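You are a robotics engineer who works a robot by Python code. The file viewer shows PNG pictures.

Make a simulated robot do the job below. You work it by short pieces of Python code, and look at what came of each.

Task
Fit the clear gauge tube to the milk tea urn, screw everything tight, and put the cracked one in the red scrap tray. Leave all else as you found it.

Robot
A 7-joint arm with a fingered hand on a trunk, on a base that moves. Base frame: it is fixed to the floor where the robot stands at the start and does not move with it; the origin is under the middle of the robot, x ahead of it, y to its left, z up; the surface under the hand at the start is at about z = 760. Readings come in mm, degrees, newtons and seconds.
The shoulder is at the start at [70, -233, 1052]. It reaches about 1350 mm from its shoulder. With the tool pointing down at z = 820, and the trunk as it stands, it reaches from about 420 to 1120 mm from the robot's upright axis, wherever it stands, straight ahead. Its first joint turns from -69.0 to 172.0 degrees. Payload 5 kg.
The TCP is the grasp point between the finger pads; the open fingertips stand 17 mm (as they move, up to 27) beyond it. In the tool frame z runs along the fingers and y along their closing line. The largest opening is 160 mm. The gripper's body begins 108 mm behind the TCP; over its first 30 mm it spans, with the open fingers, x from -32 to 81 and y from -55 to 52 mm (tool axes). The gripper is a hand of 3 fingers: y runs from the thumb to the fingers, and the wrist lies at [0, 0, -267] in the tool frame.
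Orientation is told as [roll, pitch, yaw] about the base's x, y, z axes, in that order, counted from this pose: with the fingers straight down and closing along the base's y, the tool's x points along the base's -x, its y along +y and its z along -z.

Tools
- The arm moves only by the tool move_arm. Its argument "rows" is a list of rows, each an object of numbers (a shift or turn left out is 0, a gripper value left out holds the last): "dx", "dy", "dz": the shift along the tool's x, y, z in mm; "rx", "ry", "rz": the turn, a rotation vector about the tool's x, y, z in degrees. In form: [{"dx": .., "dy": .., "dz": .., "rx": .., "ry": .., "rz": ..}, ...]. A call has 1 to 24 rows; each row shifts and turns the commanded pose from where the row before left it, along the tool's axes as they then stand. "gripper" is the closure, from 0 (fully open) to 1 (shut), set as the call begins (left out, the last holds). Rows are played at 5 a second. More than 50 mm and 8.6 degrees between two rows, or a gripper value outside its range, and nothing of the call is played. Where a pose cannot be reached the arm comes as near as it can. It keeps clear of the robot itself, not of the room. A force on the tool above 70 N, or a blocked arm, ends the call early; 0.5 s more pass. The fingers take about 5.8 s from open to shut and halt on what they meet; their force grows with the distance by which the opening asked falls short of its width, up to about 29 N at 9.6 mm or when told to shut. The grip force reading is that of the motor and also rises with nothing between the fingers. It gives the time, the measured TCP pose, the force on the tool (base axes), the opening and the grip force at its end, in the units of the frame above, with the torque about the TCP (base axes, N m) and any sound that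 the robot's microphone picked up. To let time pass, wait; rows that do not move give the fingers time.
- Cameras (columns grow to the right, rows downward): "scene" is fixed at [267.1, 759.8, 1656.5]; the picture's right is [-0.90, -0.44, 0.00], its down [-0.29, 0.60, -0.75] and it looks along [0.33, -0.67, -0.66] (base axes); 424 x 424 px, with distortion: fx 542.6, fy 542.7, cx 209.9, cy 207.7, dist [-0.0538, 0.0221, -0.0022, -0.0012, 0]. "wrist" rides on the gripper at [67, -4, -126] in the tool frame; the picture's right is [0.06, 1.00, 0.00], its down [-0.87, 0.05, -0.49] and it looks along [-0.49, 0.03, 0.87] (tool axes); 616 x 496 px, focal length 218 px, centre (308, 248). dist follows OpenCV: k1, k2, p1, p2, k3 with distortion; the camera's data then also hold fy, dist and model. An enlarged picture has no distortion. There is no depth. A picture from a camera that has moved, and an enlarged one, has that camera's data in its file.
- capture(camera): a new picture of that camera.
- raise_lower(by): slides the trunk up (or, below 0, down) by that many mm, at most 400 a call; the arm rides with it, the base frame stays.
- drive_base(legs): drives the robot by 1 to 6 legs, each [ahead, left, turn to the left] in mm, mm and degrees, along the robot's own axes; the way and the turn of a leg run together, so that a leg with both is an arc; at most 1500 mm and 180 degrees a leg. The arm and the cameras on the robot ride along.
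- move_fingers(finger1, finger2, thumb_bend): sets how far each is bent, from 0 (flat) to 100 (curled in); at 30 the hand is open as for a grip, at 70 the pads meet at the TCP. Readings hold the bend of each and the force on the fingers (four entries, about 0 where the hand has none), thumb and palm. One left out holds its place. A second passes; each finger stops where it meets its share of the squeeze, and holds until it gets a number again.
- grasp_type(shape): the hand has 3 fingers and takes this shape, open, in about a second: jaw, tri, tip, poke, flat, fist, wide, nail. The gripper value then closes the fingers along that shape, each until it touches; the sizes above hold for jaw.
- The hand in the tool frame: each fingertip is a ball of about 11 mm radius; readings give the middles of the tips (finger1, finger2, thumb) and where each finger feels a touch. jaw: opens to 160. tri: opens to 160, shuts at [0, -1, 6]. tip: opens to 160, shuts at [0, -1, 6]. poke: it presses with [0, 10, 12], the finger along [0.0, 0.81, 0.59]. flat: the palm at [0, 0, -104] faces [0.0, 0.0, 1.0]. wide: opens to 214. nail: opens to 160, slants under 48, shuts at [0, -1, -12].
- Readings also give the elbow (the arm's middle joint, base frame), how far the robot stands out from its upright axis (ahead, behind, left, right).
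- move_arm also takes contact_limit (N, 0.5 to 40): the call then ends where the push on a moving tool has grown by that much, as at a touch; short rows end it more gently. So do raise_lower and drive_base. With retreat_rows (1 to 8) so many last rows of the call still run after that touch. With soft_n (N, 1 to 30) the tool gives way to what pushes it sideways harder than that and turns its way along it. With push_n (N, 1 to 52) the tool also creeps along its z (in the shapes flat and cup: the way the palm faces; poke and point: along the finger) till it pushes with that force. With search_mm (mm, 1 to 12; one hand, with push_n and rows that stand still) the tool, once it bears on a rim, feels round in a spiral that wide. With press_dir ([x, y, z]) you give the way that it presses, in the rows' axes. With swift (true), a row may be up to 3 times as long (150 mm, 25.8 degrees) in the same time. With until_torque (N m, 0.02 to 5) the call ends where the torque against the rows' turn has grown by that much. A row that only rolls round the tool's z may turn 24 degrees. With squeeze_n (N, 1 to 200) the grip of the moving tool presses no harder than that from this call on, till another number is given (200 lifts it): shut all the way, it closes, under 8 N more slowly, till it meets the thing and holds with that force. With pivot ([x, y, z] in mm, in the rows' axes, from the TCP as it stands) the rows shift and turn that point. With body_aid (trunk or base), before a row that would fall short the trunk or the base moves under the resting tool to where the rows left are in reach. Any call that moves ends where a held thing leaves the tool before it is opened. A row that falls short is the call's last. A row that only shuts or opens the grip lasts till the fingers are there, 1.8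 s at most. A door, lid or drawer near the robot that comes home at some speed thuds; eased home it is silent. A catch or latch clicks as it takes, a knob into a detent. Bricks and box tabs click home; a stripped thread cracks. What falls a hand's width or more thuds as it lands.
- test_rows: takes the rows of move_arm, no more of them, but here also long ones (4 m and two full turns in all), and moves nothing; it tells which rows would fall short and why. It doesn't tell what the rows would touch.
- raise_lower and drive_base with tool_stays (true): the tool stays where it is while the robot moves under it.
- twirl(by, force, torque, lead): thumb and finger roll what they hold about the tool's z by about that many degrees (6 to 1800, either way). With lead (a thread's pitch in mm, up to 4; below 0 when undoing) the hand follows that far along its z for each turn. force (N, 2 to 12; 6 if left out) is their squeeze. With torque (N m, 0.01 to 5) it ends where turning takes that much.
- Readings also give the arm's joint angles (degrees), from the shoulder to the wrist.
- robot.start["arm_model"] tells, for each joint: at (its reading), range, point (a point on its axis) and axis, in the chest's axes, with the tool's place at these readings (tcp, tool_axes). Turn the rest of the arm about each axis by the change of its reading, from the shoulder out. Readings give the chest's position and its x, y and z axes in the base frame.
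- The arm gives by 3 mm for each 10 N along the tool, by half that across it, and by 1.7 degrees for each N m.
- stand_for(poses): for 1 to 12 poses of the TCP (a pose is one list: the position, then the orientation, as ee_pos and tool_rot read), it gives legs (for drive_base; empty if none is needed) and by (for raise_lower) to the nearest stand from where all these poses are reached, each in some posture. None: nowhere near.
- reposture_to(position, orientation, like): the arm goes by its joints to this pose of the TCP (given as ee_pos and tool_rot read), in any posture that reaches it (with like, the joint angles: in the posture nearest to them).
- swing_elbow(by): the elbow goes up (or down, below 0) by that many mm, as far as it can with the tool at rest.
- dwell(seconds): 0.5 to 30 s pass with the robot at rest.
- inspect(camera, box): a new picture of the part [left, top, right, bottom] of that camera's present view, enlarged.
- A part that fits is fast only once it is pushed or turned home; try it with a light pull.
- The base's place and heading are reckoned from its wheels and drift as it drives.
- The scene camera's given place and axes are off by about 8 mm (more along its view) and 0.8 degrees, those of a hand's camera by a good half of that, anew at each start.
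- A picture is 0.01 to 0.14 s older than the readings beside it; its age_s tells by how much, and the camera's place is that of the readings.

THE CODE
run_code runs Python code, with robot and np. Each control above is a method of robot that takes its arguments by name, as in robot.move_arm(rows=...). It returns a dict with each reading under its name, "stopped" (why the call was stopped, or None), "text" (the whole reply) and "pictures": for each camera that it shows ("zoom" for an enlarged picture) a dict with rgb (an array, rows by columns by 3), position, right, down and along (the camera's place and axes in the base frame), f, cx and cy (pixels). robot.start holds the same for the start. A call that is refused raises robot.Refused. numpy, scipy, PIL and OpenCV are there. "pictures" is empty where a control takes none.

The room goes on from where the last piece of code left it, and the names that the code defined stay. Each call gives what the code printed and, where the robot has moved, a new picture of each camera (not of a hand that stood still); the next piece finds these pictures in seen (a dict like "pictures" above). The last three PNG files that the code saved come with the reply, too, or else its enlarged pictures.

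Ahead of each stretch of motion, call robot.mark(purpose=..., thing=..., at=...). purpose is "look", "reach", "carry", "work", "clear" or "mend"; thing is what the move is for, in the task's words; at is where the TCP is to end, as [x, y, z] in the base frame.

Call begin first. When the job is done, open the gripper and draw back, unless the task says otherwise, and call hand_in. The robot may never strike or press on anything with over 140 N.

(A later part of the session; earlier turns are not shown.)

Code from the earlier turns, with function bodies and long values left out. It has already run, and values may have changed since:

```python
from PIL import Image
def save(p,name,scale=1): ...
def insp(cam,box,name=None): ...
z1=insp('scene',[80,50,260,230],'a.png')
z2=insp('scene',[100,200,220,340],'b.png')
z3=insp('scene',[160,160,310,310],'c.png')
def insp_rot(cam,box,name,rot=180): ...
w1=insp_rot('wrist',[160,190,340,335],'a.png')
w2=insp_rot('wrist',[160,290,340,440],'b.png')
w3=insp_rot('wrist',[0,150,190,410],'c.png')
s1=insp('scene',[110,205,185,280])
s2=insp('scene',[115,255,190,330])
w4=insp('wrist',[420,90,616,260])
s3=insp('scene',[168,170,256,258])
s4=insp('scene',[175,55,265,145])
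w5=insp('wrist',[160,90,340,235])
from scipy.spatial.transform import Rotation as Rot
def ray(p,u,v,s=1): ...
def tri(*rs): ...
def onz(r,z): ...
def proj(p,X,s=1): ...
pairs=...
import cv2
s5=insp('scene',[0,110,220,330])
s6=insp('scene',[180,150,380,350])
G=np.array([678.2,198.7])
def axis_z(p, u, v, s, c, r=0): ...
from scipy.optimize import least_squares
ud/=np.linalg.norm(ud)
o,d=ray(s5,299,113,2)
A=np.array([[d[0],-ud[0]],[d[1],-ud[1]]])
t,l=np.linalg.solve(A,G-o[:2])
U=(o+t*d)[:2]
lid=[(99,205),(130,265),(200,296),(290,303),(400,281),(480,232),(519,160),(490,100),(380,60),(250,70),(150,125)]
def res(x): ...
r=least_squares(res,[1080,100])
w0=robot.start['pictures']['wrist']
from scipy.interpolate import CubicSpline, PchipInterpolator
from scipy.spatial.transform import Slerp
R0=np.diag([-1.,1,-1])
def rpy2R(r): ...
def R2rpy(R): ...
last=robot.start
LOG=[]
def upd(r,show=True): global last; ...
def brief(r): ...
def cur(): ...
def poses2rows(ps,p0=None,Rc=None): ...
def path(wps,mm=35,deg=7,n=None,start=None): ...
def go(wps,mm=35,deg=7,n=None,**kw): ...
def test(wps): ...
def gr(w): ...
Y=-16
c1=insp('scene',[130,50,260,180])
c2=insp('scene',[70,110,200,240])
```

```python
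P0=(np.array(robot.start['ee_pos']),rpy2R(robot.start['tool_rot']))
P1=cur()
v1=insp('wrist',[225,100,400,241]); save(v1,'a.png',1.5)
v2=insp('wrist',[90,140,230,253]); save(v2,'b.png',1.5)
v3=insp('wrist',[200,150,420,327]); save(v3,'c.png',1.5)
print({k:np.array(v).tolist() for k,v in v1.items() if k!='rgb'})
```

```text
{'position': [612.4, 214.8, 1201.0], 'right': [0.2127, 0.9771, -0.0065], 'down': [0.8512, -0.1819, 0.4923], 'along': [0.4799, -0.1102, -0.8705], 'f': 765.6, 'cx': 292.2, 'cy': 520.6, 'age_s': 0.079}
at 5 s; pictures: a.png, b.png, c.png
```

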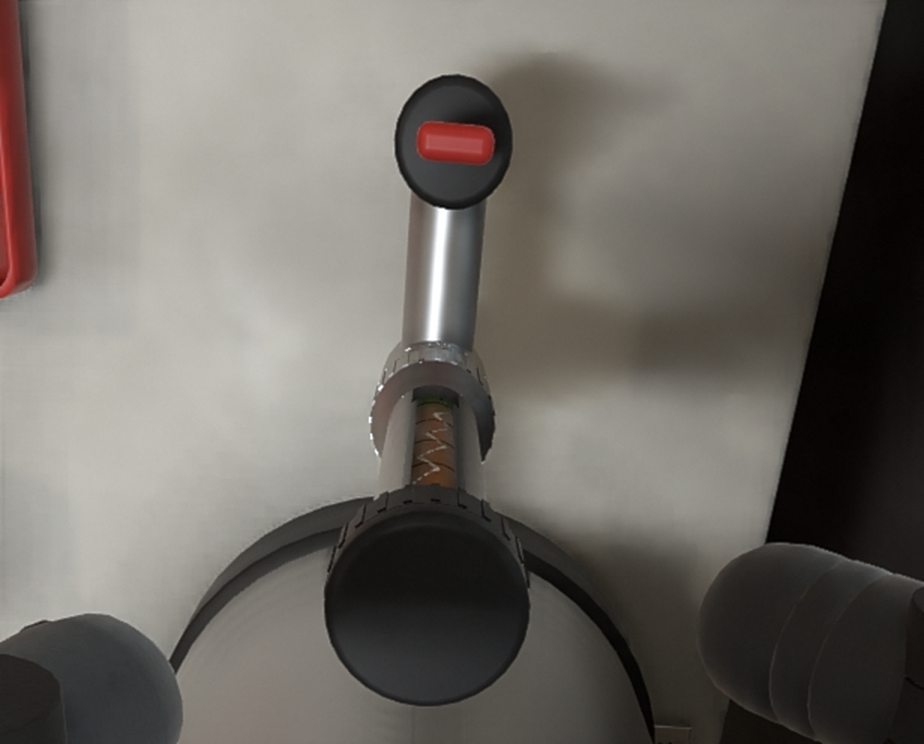

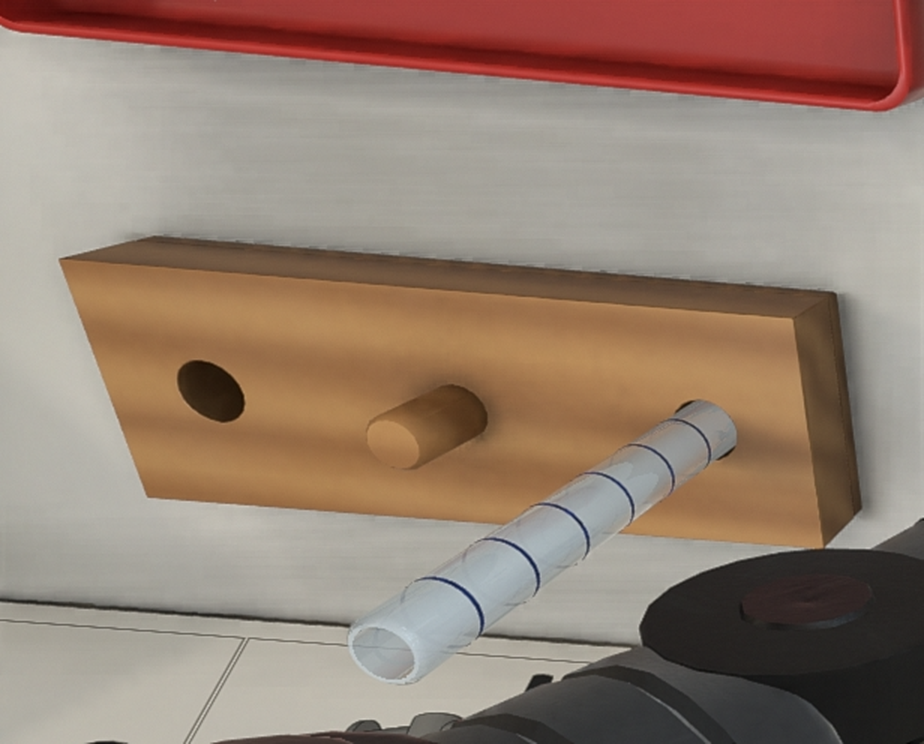

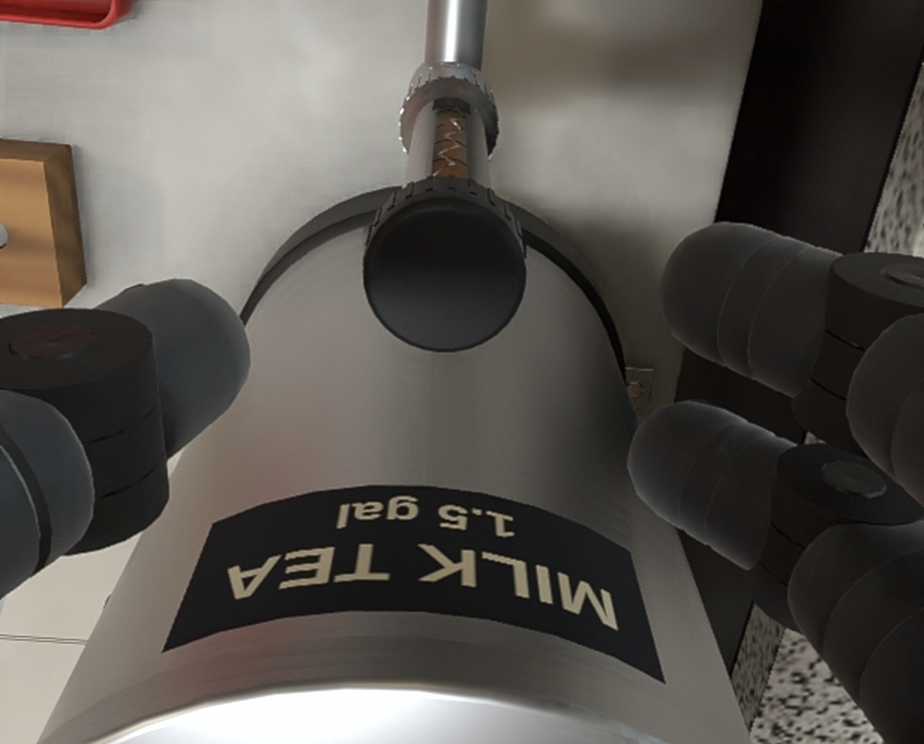

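```python
for p in (w0,w1,w2,w3,w4,w5): p['pose']=P0; p['cam']='w'
for p in (v1,v2,v3): p['pose']=P1; p['cam']='w'
for p in (z1,z2,z3,s1,s2,s3,s4,s5,s6,c1,c2): p['cam']='s'
def insp(cam,box,name=None,scale=None):
    r=robot.inspect(camera=cam,box=[int(round(b)) for b in box]); p=r['pictures']['zoom']; p['cam']=cam[0]; p['pose']=cur()
    if name: save(p,name,scale or (2 if cam=='scene' else 1.5))
    return p
obs={k:list(v) for k,v in pairs.items()}
del obs['nutcone'],obs['taptop']
for k,uv in dict(tubetop=(383,654),hole=(211,391),pegtop=(392,444),c1=(148,497),c2=(60,259),c3=(793,318),c4=(823,549),tubehole=(705,430)).items(): obs[k].append((v2,*uv,1.5))
obs['handle'].append((v1,455,143,1.5))
obs['captop']=[(s1,322,149,2),(v1,426,611,1.5)]
obs['lab1']=[(s5,335,336,2),(v3,665,683,1.5)]
obs['lab2']=[(s5,349,409,2),(v3,629,550,1.5)]
obs['c3b']=[(s3,253,815,2),(v2,835,292,1.5)]
obs['c4b']=[(s3,48,676,2),(v2,862,509,1.5)]
for k,v in obs.items(): print(k,*tri(*[ray(*a) for a in v]))
tips=np.array(last['fingertips'])
for t in tips: print(proj(v3,P1[0]+P1[1]@t,1.5),proj(c2,P1[0]+P1[1]@t,2))
def circ(c,r,n=(0,0,1),k=60):
    n=np.array(n,float);n/=np.linalg.norm(n);a=np.cross(n,[0.3,1,0.1]);a/=np.linalg.norm(a);b=np.cross(n,a)
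    t=np.linspace(0,2*np.pi,k);return np.array(c)+r*(np.outer(np.cos(t),a)+np.outer(np.sin(t),b))
def overlay(p,curves,name,s=None,gain=1.0):
    s=s or (2 if p['cam']=='s' else 1.5)
    im=np.array(Image.fromarray(p['rgb'].astype(np.uint8)).resize((int(p['rgb'].shape[1]*s),int(p['rgb'].shape[0]*s)),Image.LANCZOS))
    if gain!=1: im=(255*(im/255.)**(1/gain)).astype(np.uint8)
    for c in curves:
        uv=proj(p,c,s); cv2.polylines(im,[np.round(uv*16).astype(np.int32)],False,(0,255,255),1,cv2.LINE_AA,4)
    Image.fromarray(im).save(name)
def tipc(p,pose,tips): 
    return [circ(pose[0]+pose[1]@t,11,pose[0]+pose[1]@t-p['position']) for t in np.array(tips)]
overlay(v3,tipc(v3,P1,tips)+[circ([*G,1021],17.3),circ([*G,878],18)],'a.png',gain=1.4)
overlay(c2,tipc(c2,P1,tips)+[circ([*G,1021],17.3)],'b.png',gain=1.4)
```

```text
tubetop [696.1 -23.4 941.5] [1.5518639828647878, 0.5761508660248097, 1.9736907448238057]
hole [ 656.1 -159.8  794.3] [1.6846397236117985, 0.8650179966688925, 2.4262186147174476]
pegtop [675.9 -91.  826.1] [1.735665197383767, 0.9233886893714767, 2.5665762848584075]
c1 [ 681.1 -199.2  793.5] [1.9480695337637346, 0.8565149598392457, 2.725685363345979]
c2 [ 614.1 -177.8  794.4] [1.516936118099983, 0.8258177127203907, 2.221092615758127]
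c3 [672.3  14.1 794.9] [1.0965837640039744, 0.7269498705264098, 1.6532018242335704]
c4 [739.3  -6.2 794.1] [2.429753857336669, 1.1360843248031423, 2.8386599576469767]
tubehole [696.9 -24.5 794.4] [1.8821965462989323, 1.022369254682668, 2.6052741505355645]
handle [614.2 216.9 896.1] [0.7911122415299037, 0.7108744949473088, 1.135709333207039]
captop [ 679.7  196.9 1021. ] [0.22465832260509805, 0.22465832260529925]
lab1 [ 761.8  226.7 1061.2] [0.6886981815611684, 0.6886981815614451]
lab2 [ 762.4  226.3 1016.3] [0.25979444537702545, 0.25979444537680807]
c3b [675.1   7.4 752. ] [0.07481174896913476, 0.07481174896904479]
c4b [745.1 -16.9 745.8] [0.64156953350128, 0.641569533501073]
[723.6 295.9] [352.2 684.7]
[684.2 451.1] [278.4 633.5]
[186.7 355.5] [554.2 496.3]
at 5 s; pictures: a.png, b.png
```

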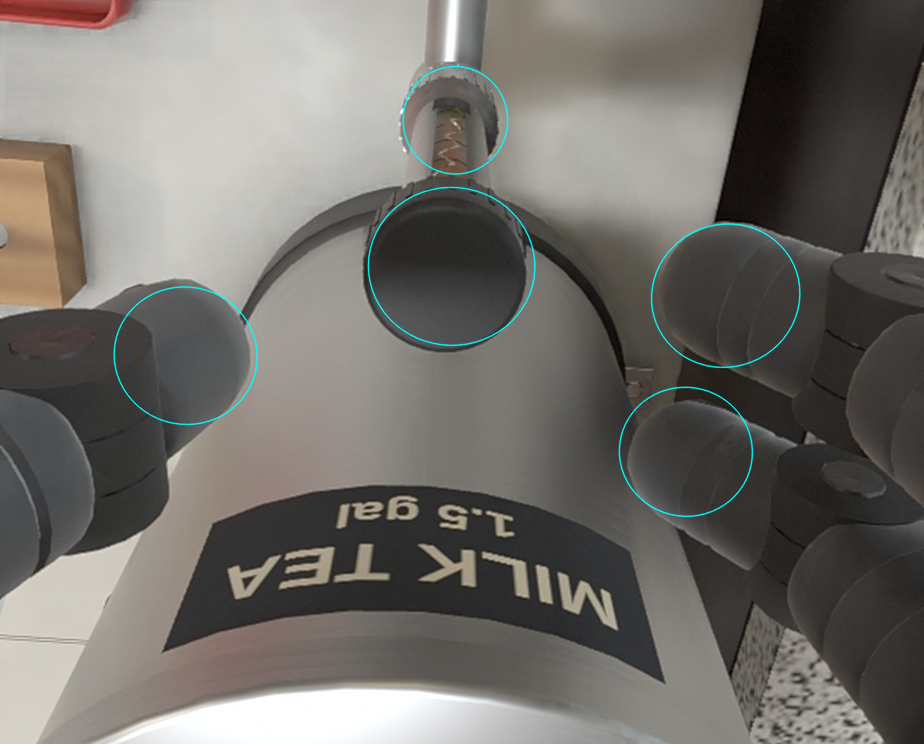

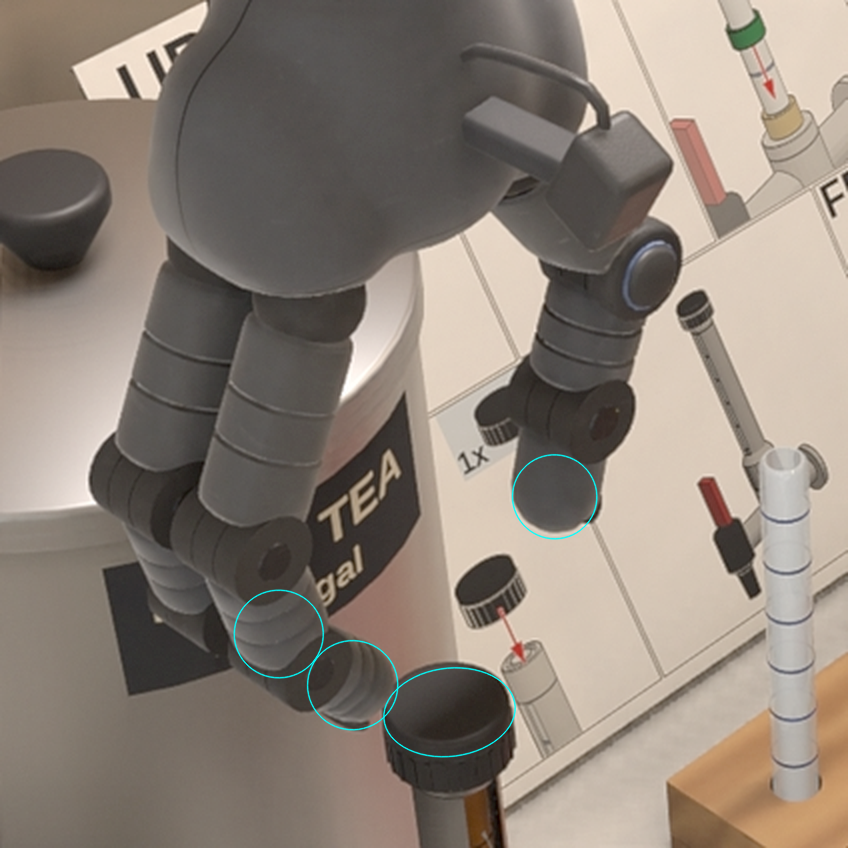

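```python
wv1=seen['wrist'] if 'wrist' in seen else robot.capture(camera='wrist')['pictures']['wrist']
wv1['cam']='w';wv1['pose']=P1
def totool(X,pose=None):
    pose=pose or cur(); return pose[1].T@(np.array(X)-pose[0])
for k,a,b in [('f1 pip',(277,557),(495,257)),('f1 dip',(320,673),(418,217)),('th mp',(650,272),(121,267)),('th ip',(604,420),(212,232))]:
    X,e=tri(ray(c2,*a,2),ray(wv1,*b)); print(k,totool(X,P1),e)
# lid rim from wrist
pts=[(191,360),(230,322),(292,313),(360,328),(396,370),(370,417),(230,420),(335,430)]
def res(x):
    return [np.linalg.norm(onz(ray(s5,u,v,2),x[0])[:2]-x[2:])-x[1] for u,v in lid[:-1]]+[np.linalg.norm(onz(ray(wv1,u,v),x[0])[:2]-x[2:])-x[1] for u,v in pts[:5]]
r=least_squares(res,[1086,96,820,158]);print(r.x,r.fun)
```

```text
f1 pip [ 28.1  66.2 -59.6] [0.2580584652924537, 0.25805846529216603]
f1 dip [ 26.1  57.8 -16.6] [0.3637252616304756, 0.3637252616305676]
th mp [ 23.5 -59.2 -70.1] [0.40121393068700856, 0.4012139306871847]
th ip [ 13.  -50.6 -22.7] [0.8020437381853358, 0.8020437381854956]
[1082.7   97.   823.4  153.9] [-0.6  0.5  0.1 -0.2  0.4 -0.6 -0.2  0.1 -0.6  0.3  0.4  0.9 -1.   0.
  0.3]
at 5 s; pictures: none, as the robot has not moved
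```

```python
CAP=np.array([679.7,197.0])
def tcp_for(c,z,yaw,off=(-0.3,1.3)):
    R=rpy2R([0,0,yaw]); return np.array([c[0],c[1],z])-R@np.array([off[0],off[1],0])
T=tcp_for(CAP,1019.3,-34)
robot.mark(purpose='reach',thing='gauge cap',at=T.tolist())
go([(T+[0,0,25],[0,0,-30]),(T,[0,0,-34])],mm=14,deg=5,gripper=gr(46))
a=insp('wrist',[230,190,390,319],'a.png'); b=insp('scene',[100,180,175,255],'b.png')
overlay(a,tipc(a,cur(),last['fingertips'])+[circ([*CAP,1020],17.3)],'a.png',gain=1.4)
overlay(b,tipc(b,cur(),last['fingertips'])+[circ([*CAP,1020],17.3)],'b.png',gain=1.4)
```

```text
t 6.5 pos [679.9, 194.8, 1021.3] rot [0.1, 0.2, -34.1] F [-0.2, 0.2, 0.6] M [-0.01, -0.01, 0.02] w 45.4 gf 0.1 stop None
   tips [[14.8, 34.2, 7.2], [-15.0, 33.2, 7.1], [0.1, -35.6, 5.5]] ff [0.0, 0.0, 0.1, 0.0, 0.0, 0.1] q [134.9, 0.4, -110.7, 90.8, -68.9, 44.4, 124.7]
    {"joints allow a turn about the tool's z of": [50.0, -330.0]}
at 7 s; pictures: scene, wrist, a.png, b.png
```

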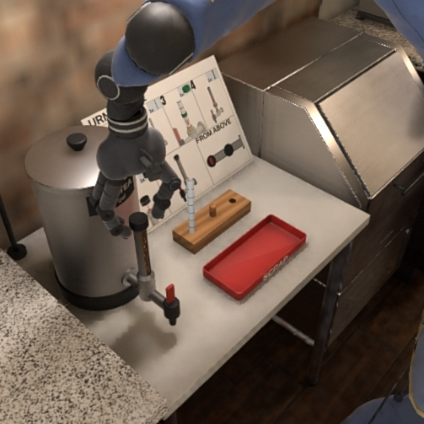

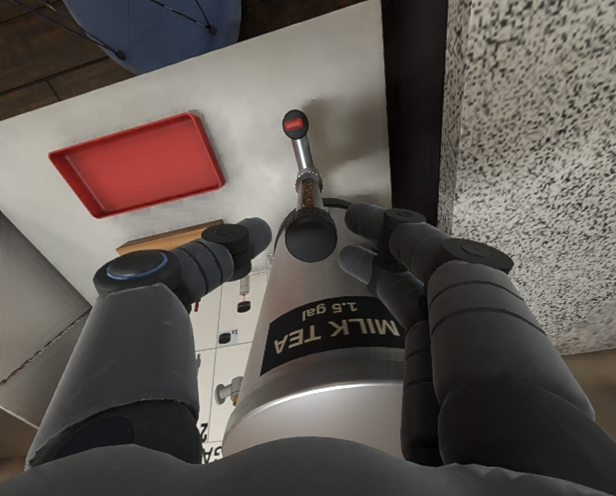

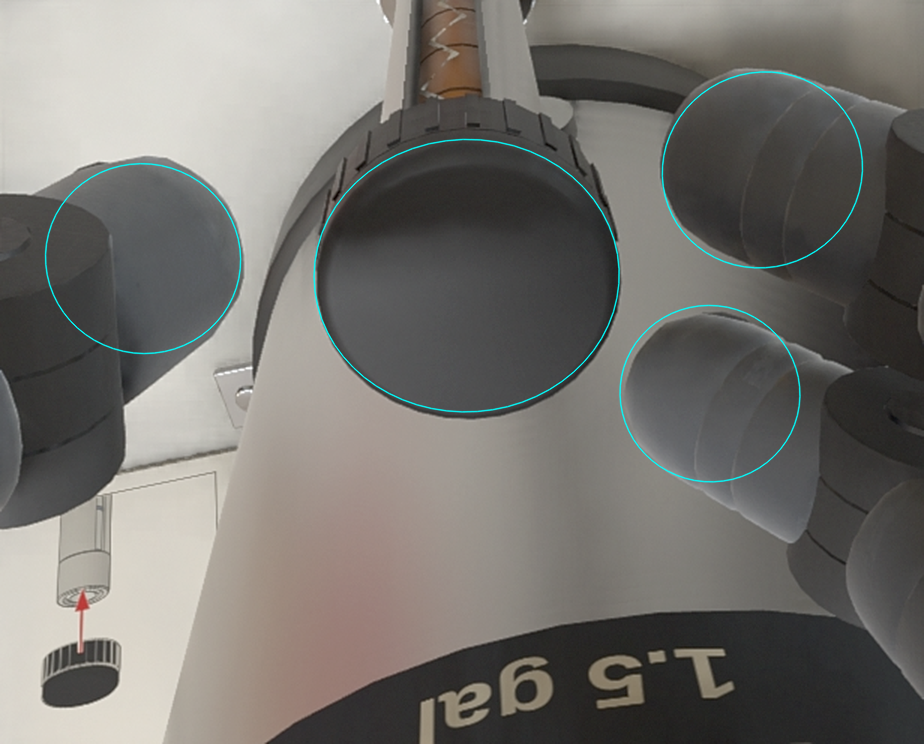

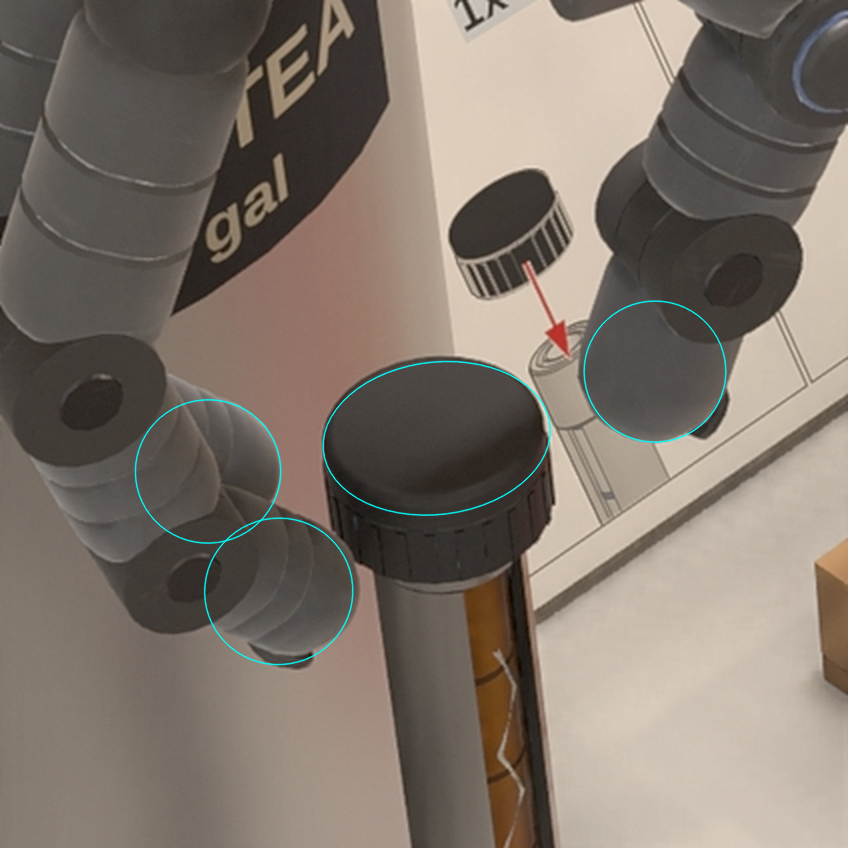

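```python
upd(robot.move_arm(rows=[{'dx':1.0,'dz':0.8},{},{},{},{},{}],gripper=1,squeeze_n=20))
a=insp('wrist',[230,190,390,319],'a.png'); b=insp('scene',[100,180,175,255],'b.png')
overlay(a,tipc(a,cur(),last['fingertips'])+[circ([*CAP,1020],17.3)],'a.png',gain=1.4)
overlay(b,tipc(b,cur(),last['fingertips'])+[circ([*CAP,1020],17.3)],'b.png',gain=1.4)
```

```text
t 8.5 pos [678.0, 195.6, 1020.1] rot [0.1, 0.1, -34.0] F [0.7, 1.0, 0.0] M [0.01, -0.06, 0.03] w 24.7 gf 20.0 stop None
   tips [[15.0, 21.2, 5.9], [-14.2, 21.8, 6.1], [-0.2, -23.7, 4.2]] ff [9.0, 9.9, 0.1, 0.0, 16.6, 0.0] q [134.8, 0.4, -110.6, 91.0, -68.8, 44.2, 124.8]
    {'mean force': [0.01, 0.47, 0.18], 'touch': [[10.1, 15.2, 4.9], [-10.8, 14.5, 6.7], [-0.4, -14.9, 3.9]], "joints allow a turn about the tool's z of": [50.0, -330.0]}
at 9 s; pictures: scene, wrist, a.png, b.png
```

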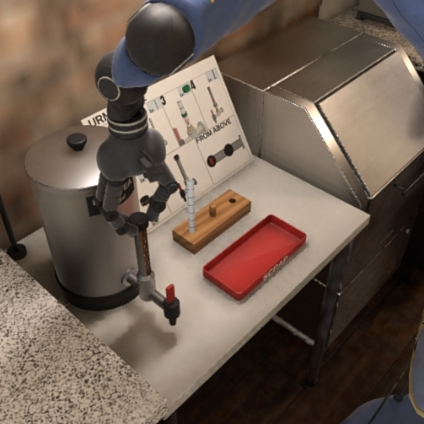

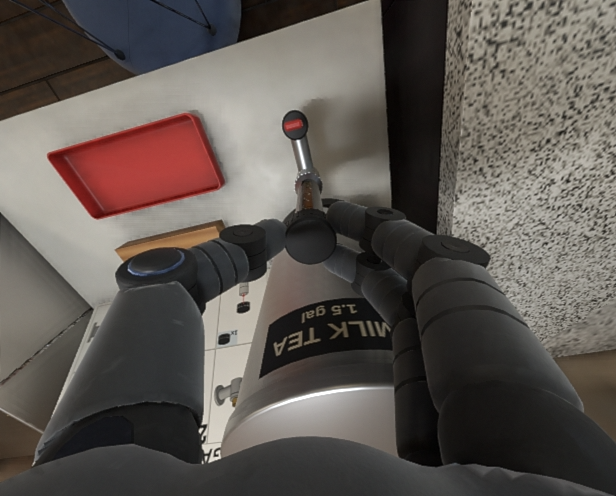

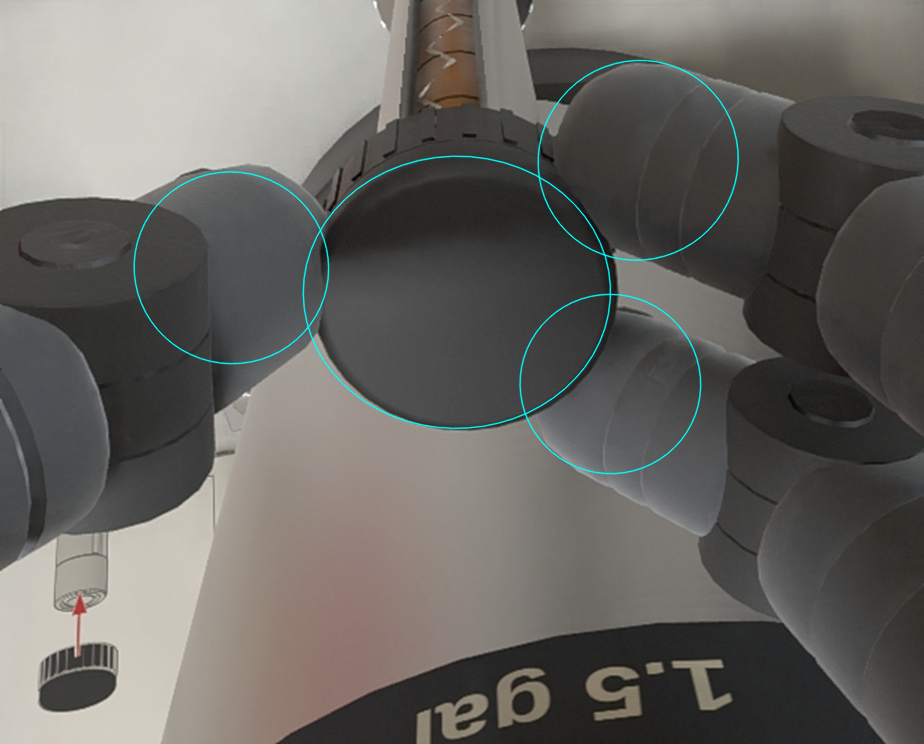

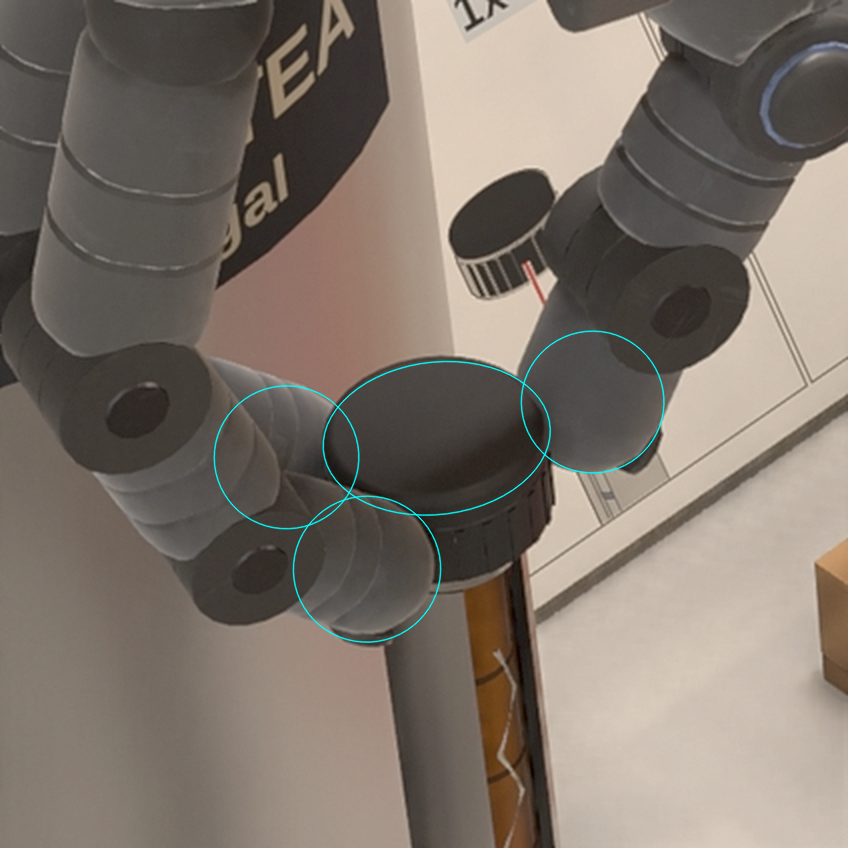

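```python
robot.mark(purpose='work',thing='gauge cap',at=[678.5,195.5,1020])
upd(robot.move_arm(rows=[{'rz':-3},{'rz':-4}],pivot=[0,1.8,0]))
upd(robot.move_arm(rows=[{'rz':-4},{'rz':-5},{'rz':-4}],pivot=[0,1.8,0]))
a2=insp('wrist',[230,170,390,299],'a.png'); b2=insp('scene',[100,195,175,270],'b.png')
```

```text
t 9.2 pos [678.3, 195.5, 1020.2] rot [0.2, 0.1, -27.7] F [1.7, 0.2, 0.0] M [-0.03, -0.02, -0.14] w 24.4 gf 20.6 stop None
   tips [[14.7, 22.1, 5.8], [-14.2, 21.8, 6.1], [-0.2, -23.7, 4.2]] ff [7.6, 11.3, 0.1, 0.1, 16.5, 0.0] q [135.3, 0.4, -111.2, 91.2, -67.9, 44.6, 118.8]
    {'touch': [[11.2, 15.8, 6.4], [-11.1, 15.2, 4.9], [1.0, -15.4, 3.8]], "joints allow a turn about the tool's z of": [60.0, -320.0]}
t 10.2 pos [678.5, 195.1, 1020.4] rot [0.1, 0.1, -14.5] F [2.4, 1.0, -0.4] M [0.02, -0.04, -0.13] w 24.1 gf 19.6 stop None
   tips [[14.7, 22.1, 5.8], [-15.0, 21.7, 8.0], [0.1, -23.2, 3.7]] ff [8.5, 11.6, 0.0, 0.1, 16.4, 0.0] q [136.9, -0.1, -113.3, 91.6, -64.9, 46.0, 106.7]
    {'touch': [[11.5, 15.0, 5.9], [-11.1, 15.4, 5.6], [1.0, -14.4, 4.3]], "joints allow a turn about the tool's z of": [70.0, -310.0]}
at 10 s; pictures: scene, wrist, a.png, b.png
```

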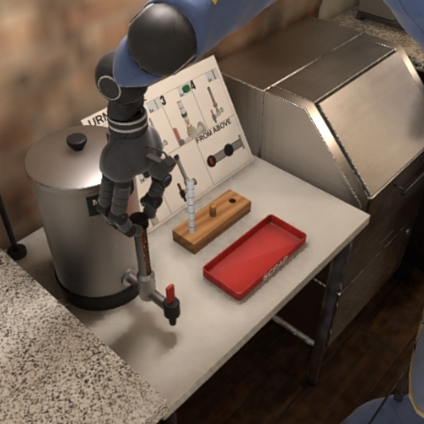

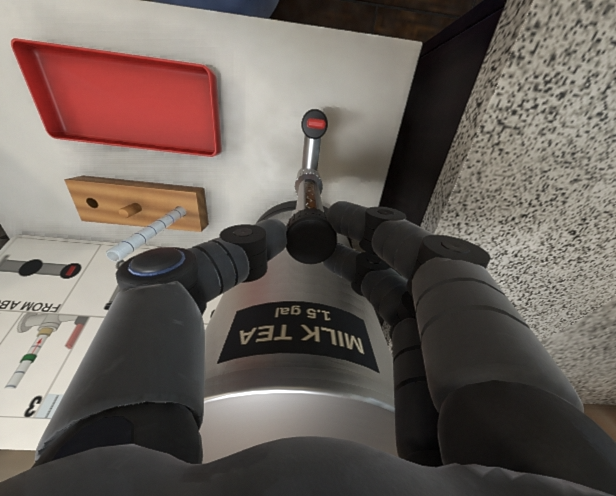

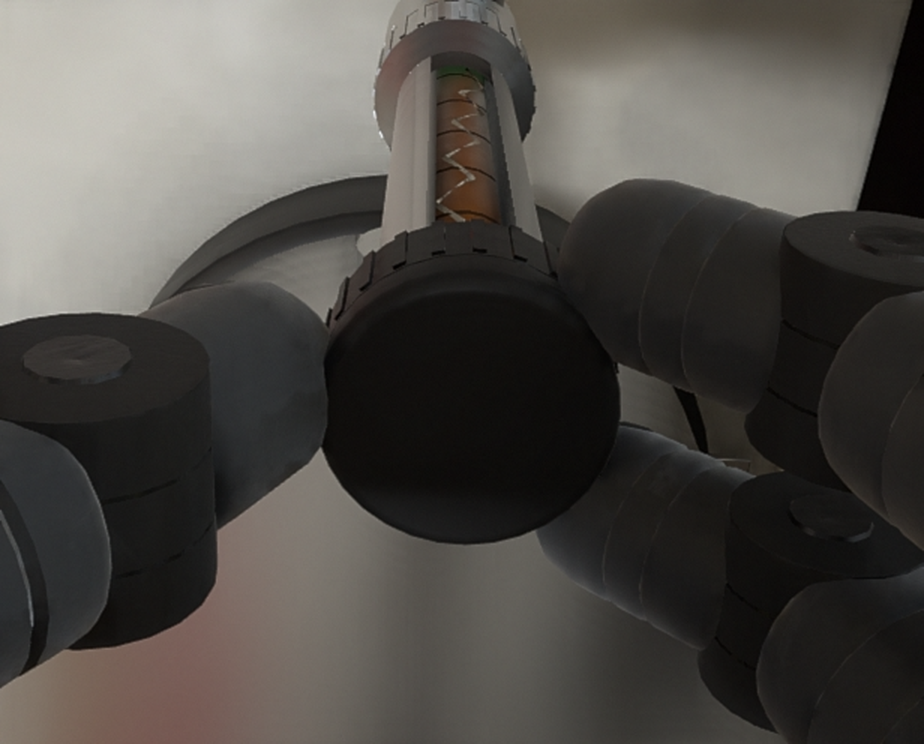

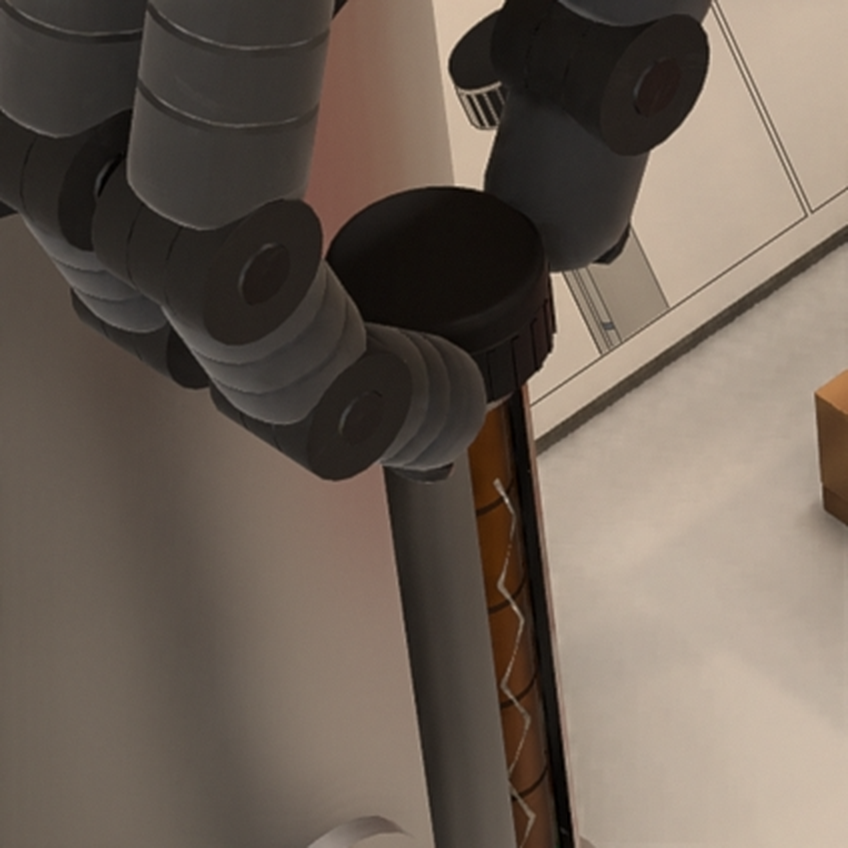

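```python
r=upd(robot.twirl(by=-28,lead=-2.5,force=10)); print(r['text'])
a2=insp('wrist',[230,170,390,299],'a.png'); b2=insp('scene',[100,195,175,270],'b.png')
```

```text
t 13.6 pos [679.3, 194.0, 1021.3] rot [0.3, 0.0, 13.4] F [0.2, 0.3, -0.2] M [0.02, -0.01, 0.0] w 32.3 gf 0.1 stop None
   tips [[15.1, 25.3, 6.3], [-15.3, 27.9, 7.2], [-0.4, -28.4, 5.0]] ff [0.0, 0.0, 0.0, 0.0, 0.0, 0.0] q [135.0, 0.5, -110.8, 90.8, -68.6, 44.6, 77.1]
    {'mean force': [0.57, 0.09, -1.18], 'fingers rolled': -28.0, 'strokes': 1}
clock: 13.6
ee_pos: [679.3, 194.0, 1021.3]
tool_rot: [0.3, 0.0, 13.4]
wrist_force: [0.2, 0.3, -0.2]
mean force: [0.57, 0.09, -1.18]
moment: [0.02, -0.01, 0.0]
gripper_width: 32.3
grip_force: 0.1
shape: tip
bend: [62.0, 62.0, 61.0]
finger forces: [0.0, 0.0, 0.0, 0.0, 0.0, 0.0]
fingertips: [[15.1, 25.3, 6.3], [-15.3, 27.9, 7.2], [-0.4, -28.4, 5.0]]
joint angles: [135.0, 0.5, -110.8, 90.8, -68.6, 44.6, 77.1]
elbow: [474.0, -203.0, 1442.8]
trunk travel left (down, up): [-442.0, 498.0]
robot x, y, heading: [-1.7, 1.3, 0.1]
stands out: [734.0, 280.0, 280.0, 313.0]
chest position: [4.6, -1.1, 1052.5]
chest axes: [[1.0, -0.0001, -0.0043], [0.0001, 1.0, 0.0011], [0.0043, -0.0011, 1.0]]
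fingers rolled: -28.0
strokes: 1
at 14 s; pictures: scene, wrist, a.png, b.png
```

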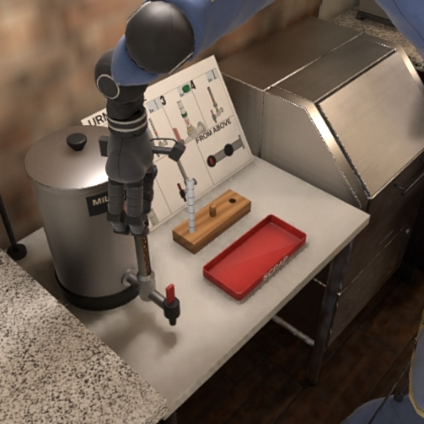

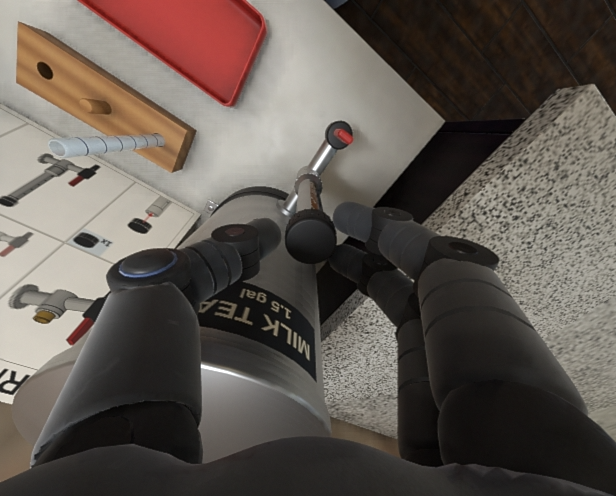

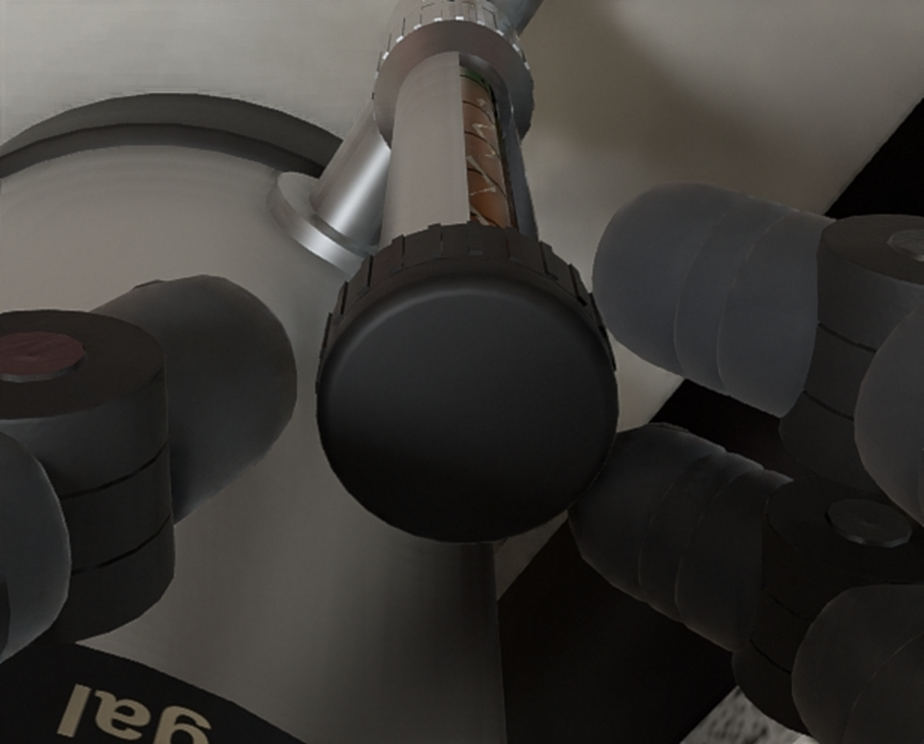

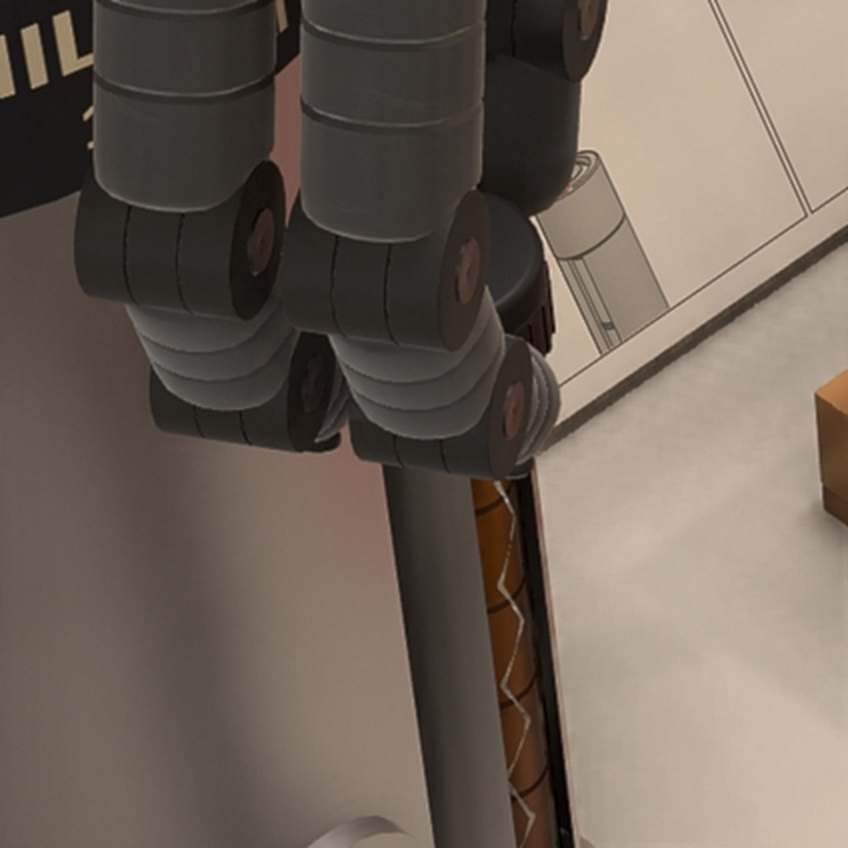

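```python
wv=seen['wrist']; Pn=cur()
camT={k:(Pn[1].T@(wv[k]-(Pn[0] if k=='position' else 0))) for k in('position','right','down','along')}
def wcam(pose):
    d={k:pose[1]@v for k,v in camT.items()}; d['position']=d['position']+pose[0]; d.update(f=wv['f'],cx=wv['cx'],cy=wv['cy']); return d
print({k:np.round(v,4).tolist() for k,v in camT.items()},wv['f'],wv['cx'],wv['cy'])
Pb=b['pose']
for k,aa,bb in [('f1 pip',(137,410),(452,250)),('f1 dip',(259,569),(384,213)),('th ip',(680,311),(241,232))]:
    X,e=tri(ray(b,*aa,2),ray(wcam(Pb),*bb)); print(k,totool(X,Pb),e)
def on_toolx(u,v,x):
    o,d=ray(wcam((np.zeros(3),np.eye(3))),u,v); return o+d*(x-o[0])/d[0]
print('w24: pip outer',on_toolx(489,257,28),'th mp',on_toolx(151,261,23.5),'outer',on_toolx(117,275,20))
print('w32: pip outer',on_toolx(498,259,28),'th mp',on_toolx(142,263,23.5),'outer',on_toolx(107,278,20))
U=np.array([823.4,153.9]); AX=np.array([679.5,196.6])
for yaw in range(-60,40,5):
    R=rpy2R([0,0,yaw]);out=[]
    for q in [(-28,71-2.5),(-20,-69-2.5),(-32,45)]:
        out.append(np.linalg.norm(AX+(R@[*q,0])[:2]-U)-97)
    print(yaw,np.array(out))
```

```text
{'position': [66.0958, -3.6402, -125.9208], 'right': [0.0643, 0.9979, -0.0007], 'down': [-0.8698, 0.0556, -0.4902], 'along': [-0.4892, 0.0321, 0.8716]} 217.6 308.0 248.0
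f1 pip [ 27.1  55.8 -51.7] [0.08392015854606742, 0.08392015854614897]
f1 dip [ 26.8  41.  -12.9] [0.5672761410147898, 0.5672761410148414]
th ip [ 14.9 -34.5 -21.8] [1.1849200363962948, 1.184920036396477]
w24: pip outer [ 28.   66.2 -57.2] th mp [ 23.5 -53.3 -64.8] outer [ 20.  -62.7 -68.7]
w32: pip outer [ 28.   68.7 -58.3] th mp [ 23.5 -55.3 -66.2] outer [ 20.  -64.5 -70.4]
-60 [-8.9 99.1 -0.5]
-55 [-4.1 94.6  1.3]
-50 [ 1.3 89.7  3.6]
-45 [ 7.  84.7  6.4]
-40 [13.  79.3  9.7]
-35 [19.3 73.7 13.4]
-30 [25.6 67.9 17.4]
-25 [32.1 62.  21.7]
-20 [38.5 55.8 26.2]
-15 [45.  49.5 30.8]
-10 [51.3 43.1 35.6]
-5 [57.5 36.7 40.4]
0 [63.6 30.2 45.2]
5 [69.5 23.8 50. ]
10 [75.3 17.4 54.7]
15 [80.7 11.2 59.4]
20 [86.   5.2 63.9]
25 [91.  -0.5 68.4]
30 [95.7 -5.7 72.6]
35 [100.2 -10.4  76.7]
at 14 s; pictures: none, as the robot has not moved
```

```python
OFFG=(0,2.3)
T=tcp_for(AX,987,-8,OFFG)
robot.mark(purpose='reach',thing='gauge guard',at=T.tolist())
go([(T,[0,0,-8])],mm=10,deg=6)
upd(robot.move_arm(rows=[{}],gripper=1,squeeze_n=25))
a=insp('wrist',[230,170,390,299],'a.png'); b=insp('scene',[100,205,175,280],'b.png')
```

```text
t 15.8 pos [680.8, 195.5, 986.4] rot [0.0, -0.2, -7.6] F [0.3, -0.1, -0.1] M [0.02, -0.01, -0.01] w 33.3 gf 0.0 stop None
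   tips [[14.2, 27.3, 6.5], [-15.3, 27.8, 7.2], [-0.4, -28.4, 5.0]] ff [0.0, 0.0, 0.0, 0.0, 0.0, 0.0] q [130.4, 1.3, -107.7, 92.2, -71.5, 39.2, 98.7]
    {"joints allow a turn about the tool's z of": [70.0, -250.0]}
t 17.7 pos [679.2, 196.2, 985.8] rot [0.1, -0.1, -7.6] F [1.3, 0.0, 0.2] M [0.03, -0.02, 0.0] w 14.7 gf 24.9 stop None
   tips [[15.3, 16.1, 5.8], [-15.1, 15.1, 5.2], [0.1, -18.2, 3.7]] ff [12.4, 10.4, 0.0, 0.0, 21.3, 0.0] q [130.3, 1.3, -107.7, 92.3, -71.5, 39.1, 98.8]
    {'mean force': [0.09, 0.22, 0.3], 'touch': [[9.9, 9.9, 5.7], [-8.6, 10.2, 5.1], [1.3, -8.2, 4.5]], "joints allow a turn about the tool's z of": [70.0, -250.0]}
at 18 s; pictures: scene, wrist, a.png, b.png
```

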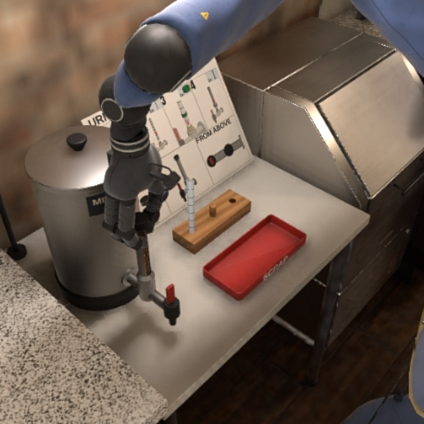

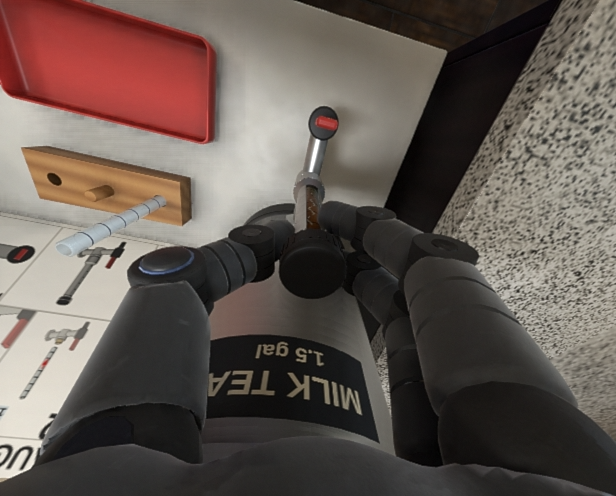

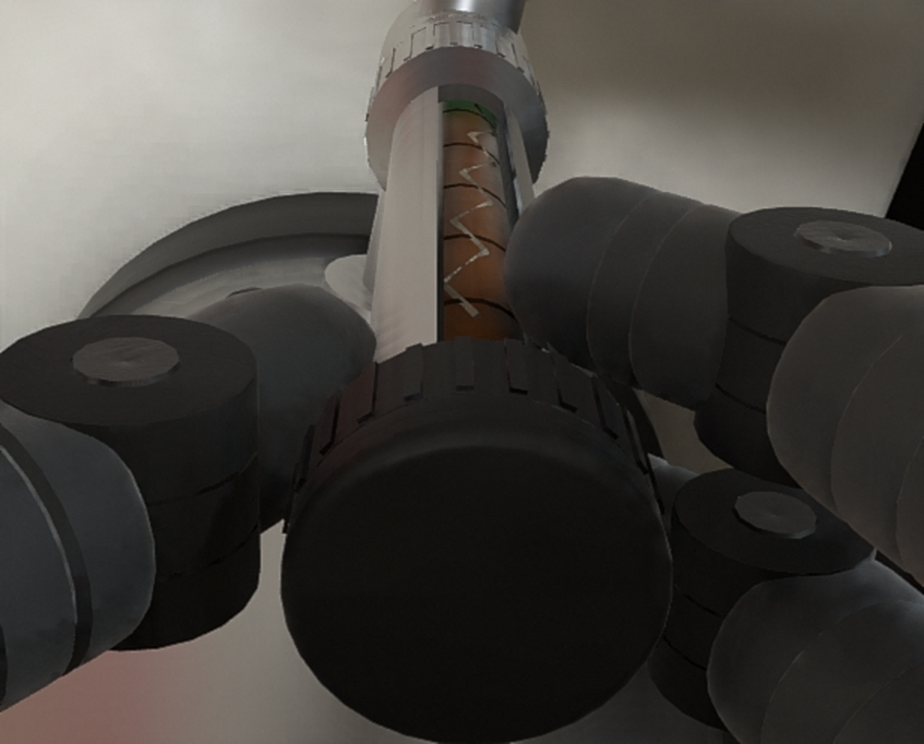

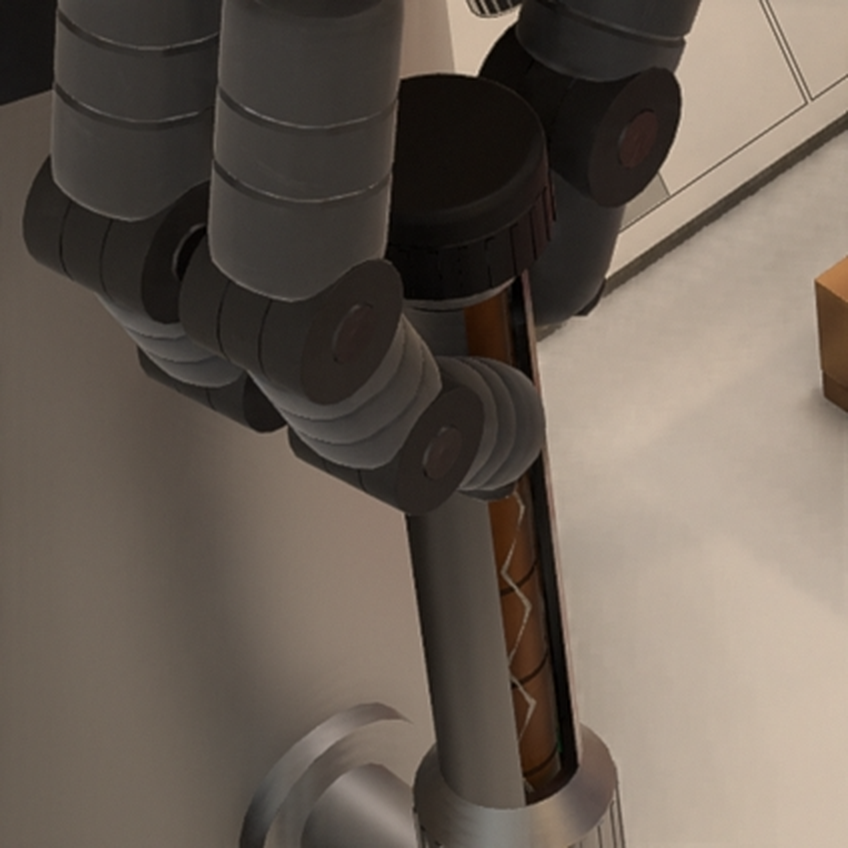

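```python
PIV=[0.2,2.5,0]
robot.mark(purpose='work',thing='gauge guard',at=[680,195,987])
upd(robot.move_arm(rows=[{'rz':-3},{'rz':-4}],pivot=PIV,until_torque=0.5))
if not last['stopped']:
    upd(robot.move_arm(rows=[{'rz':-5},{'rz':-6},{'rz':-5},{'rz':-3}],pivot=PIV,until_torque=0.4))
a2=insp('wrist',[230,170,390,299],'a.png'); b2=insp('scene',[100,205,175,280],'b.png')
```

```text
t 18.5 pos [679.4, 196.4, 985.9] rot [0.0, -0.2, -0.7] F [4.1, -1.3, -1.1] M [0.03, 0.0, -0.27] w 14.4 gf 25.0 stop None
   tips [[15.3, 16.1, 5.8], [-14.9, 14.0, 5.5], [0.1, -18.2, 3.7]] ff [12.0, 20.7, 0.0, 0.1, 21.6, 0.0] q [131.5, 0.9, -109.2, 92.4, -69.7, 40.3, 92.4]
    {'touch': [[9.1, 10.8, 5.9], [-8.7, 11.0, 5.2], [-0.3, -8.6, 4.4]], "joints allow a turn about the tool's z of": [80.0, -240.0]}
t 19.5 pos [681.3, 196.0, 986.6] rot [0.0, -0.2, 17.7] F [7.5, -3.7, -0.2] M [0.02, 0.03, -0.16] w 13.1 gf 24.9 stop None
   tips [[14.7, 10.9, 4.4], [-14.9, 14.0, 5.5], [0.1, -18.2, 3.7]] ff [16.0, 24.0, 0.0, 0.0, 20.3, 0.1] q [132.9, 0.5, -111.1, 92.5, -67.1, 41.4, 74.7]
    {'touch': [[9.6, 8.8, 4.3], [-10.1, 9.0, 4.7], [1.0, -9.1, 3.8]], "joints allow a turn about the tool's z of": [100.0, -220.0]}
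at 19 s; pictures: scene, wrist, a.png, b.png
```

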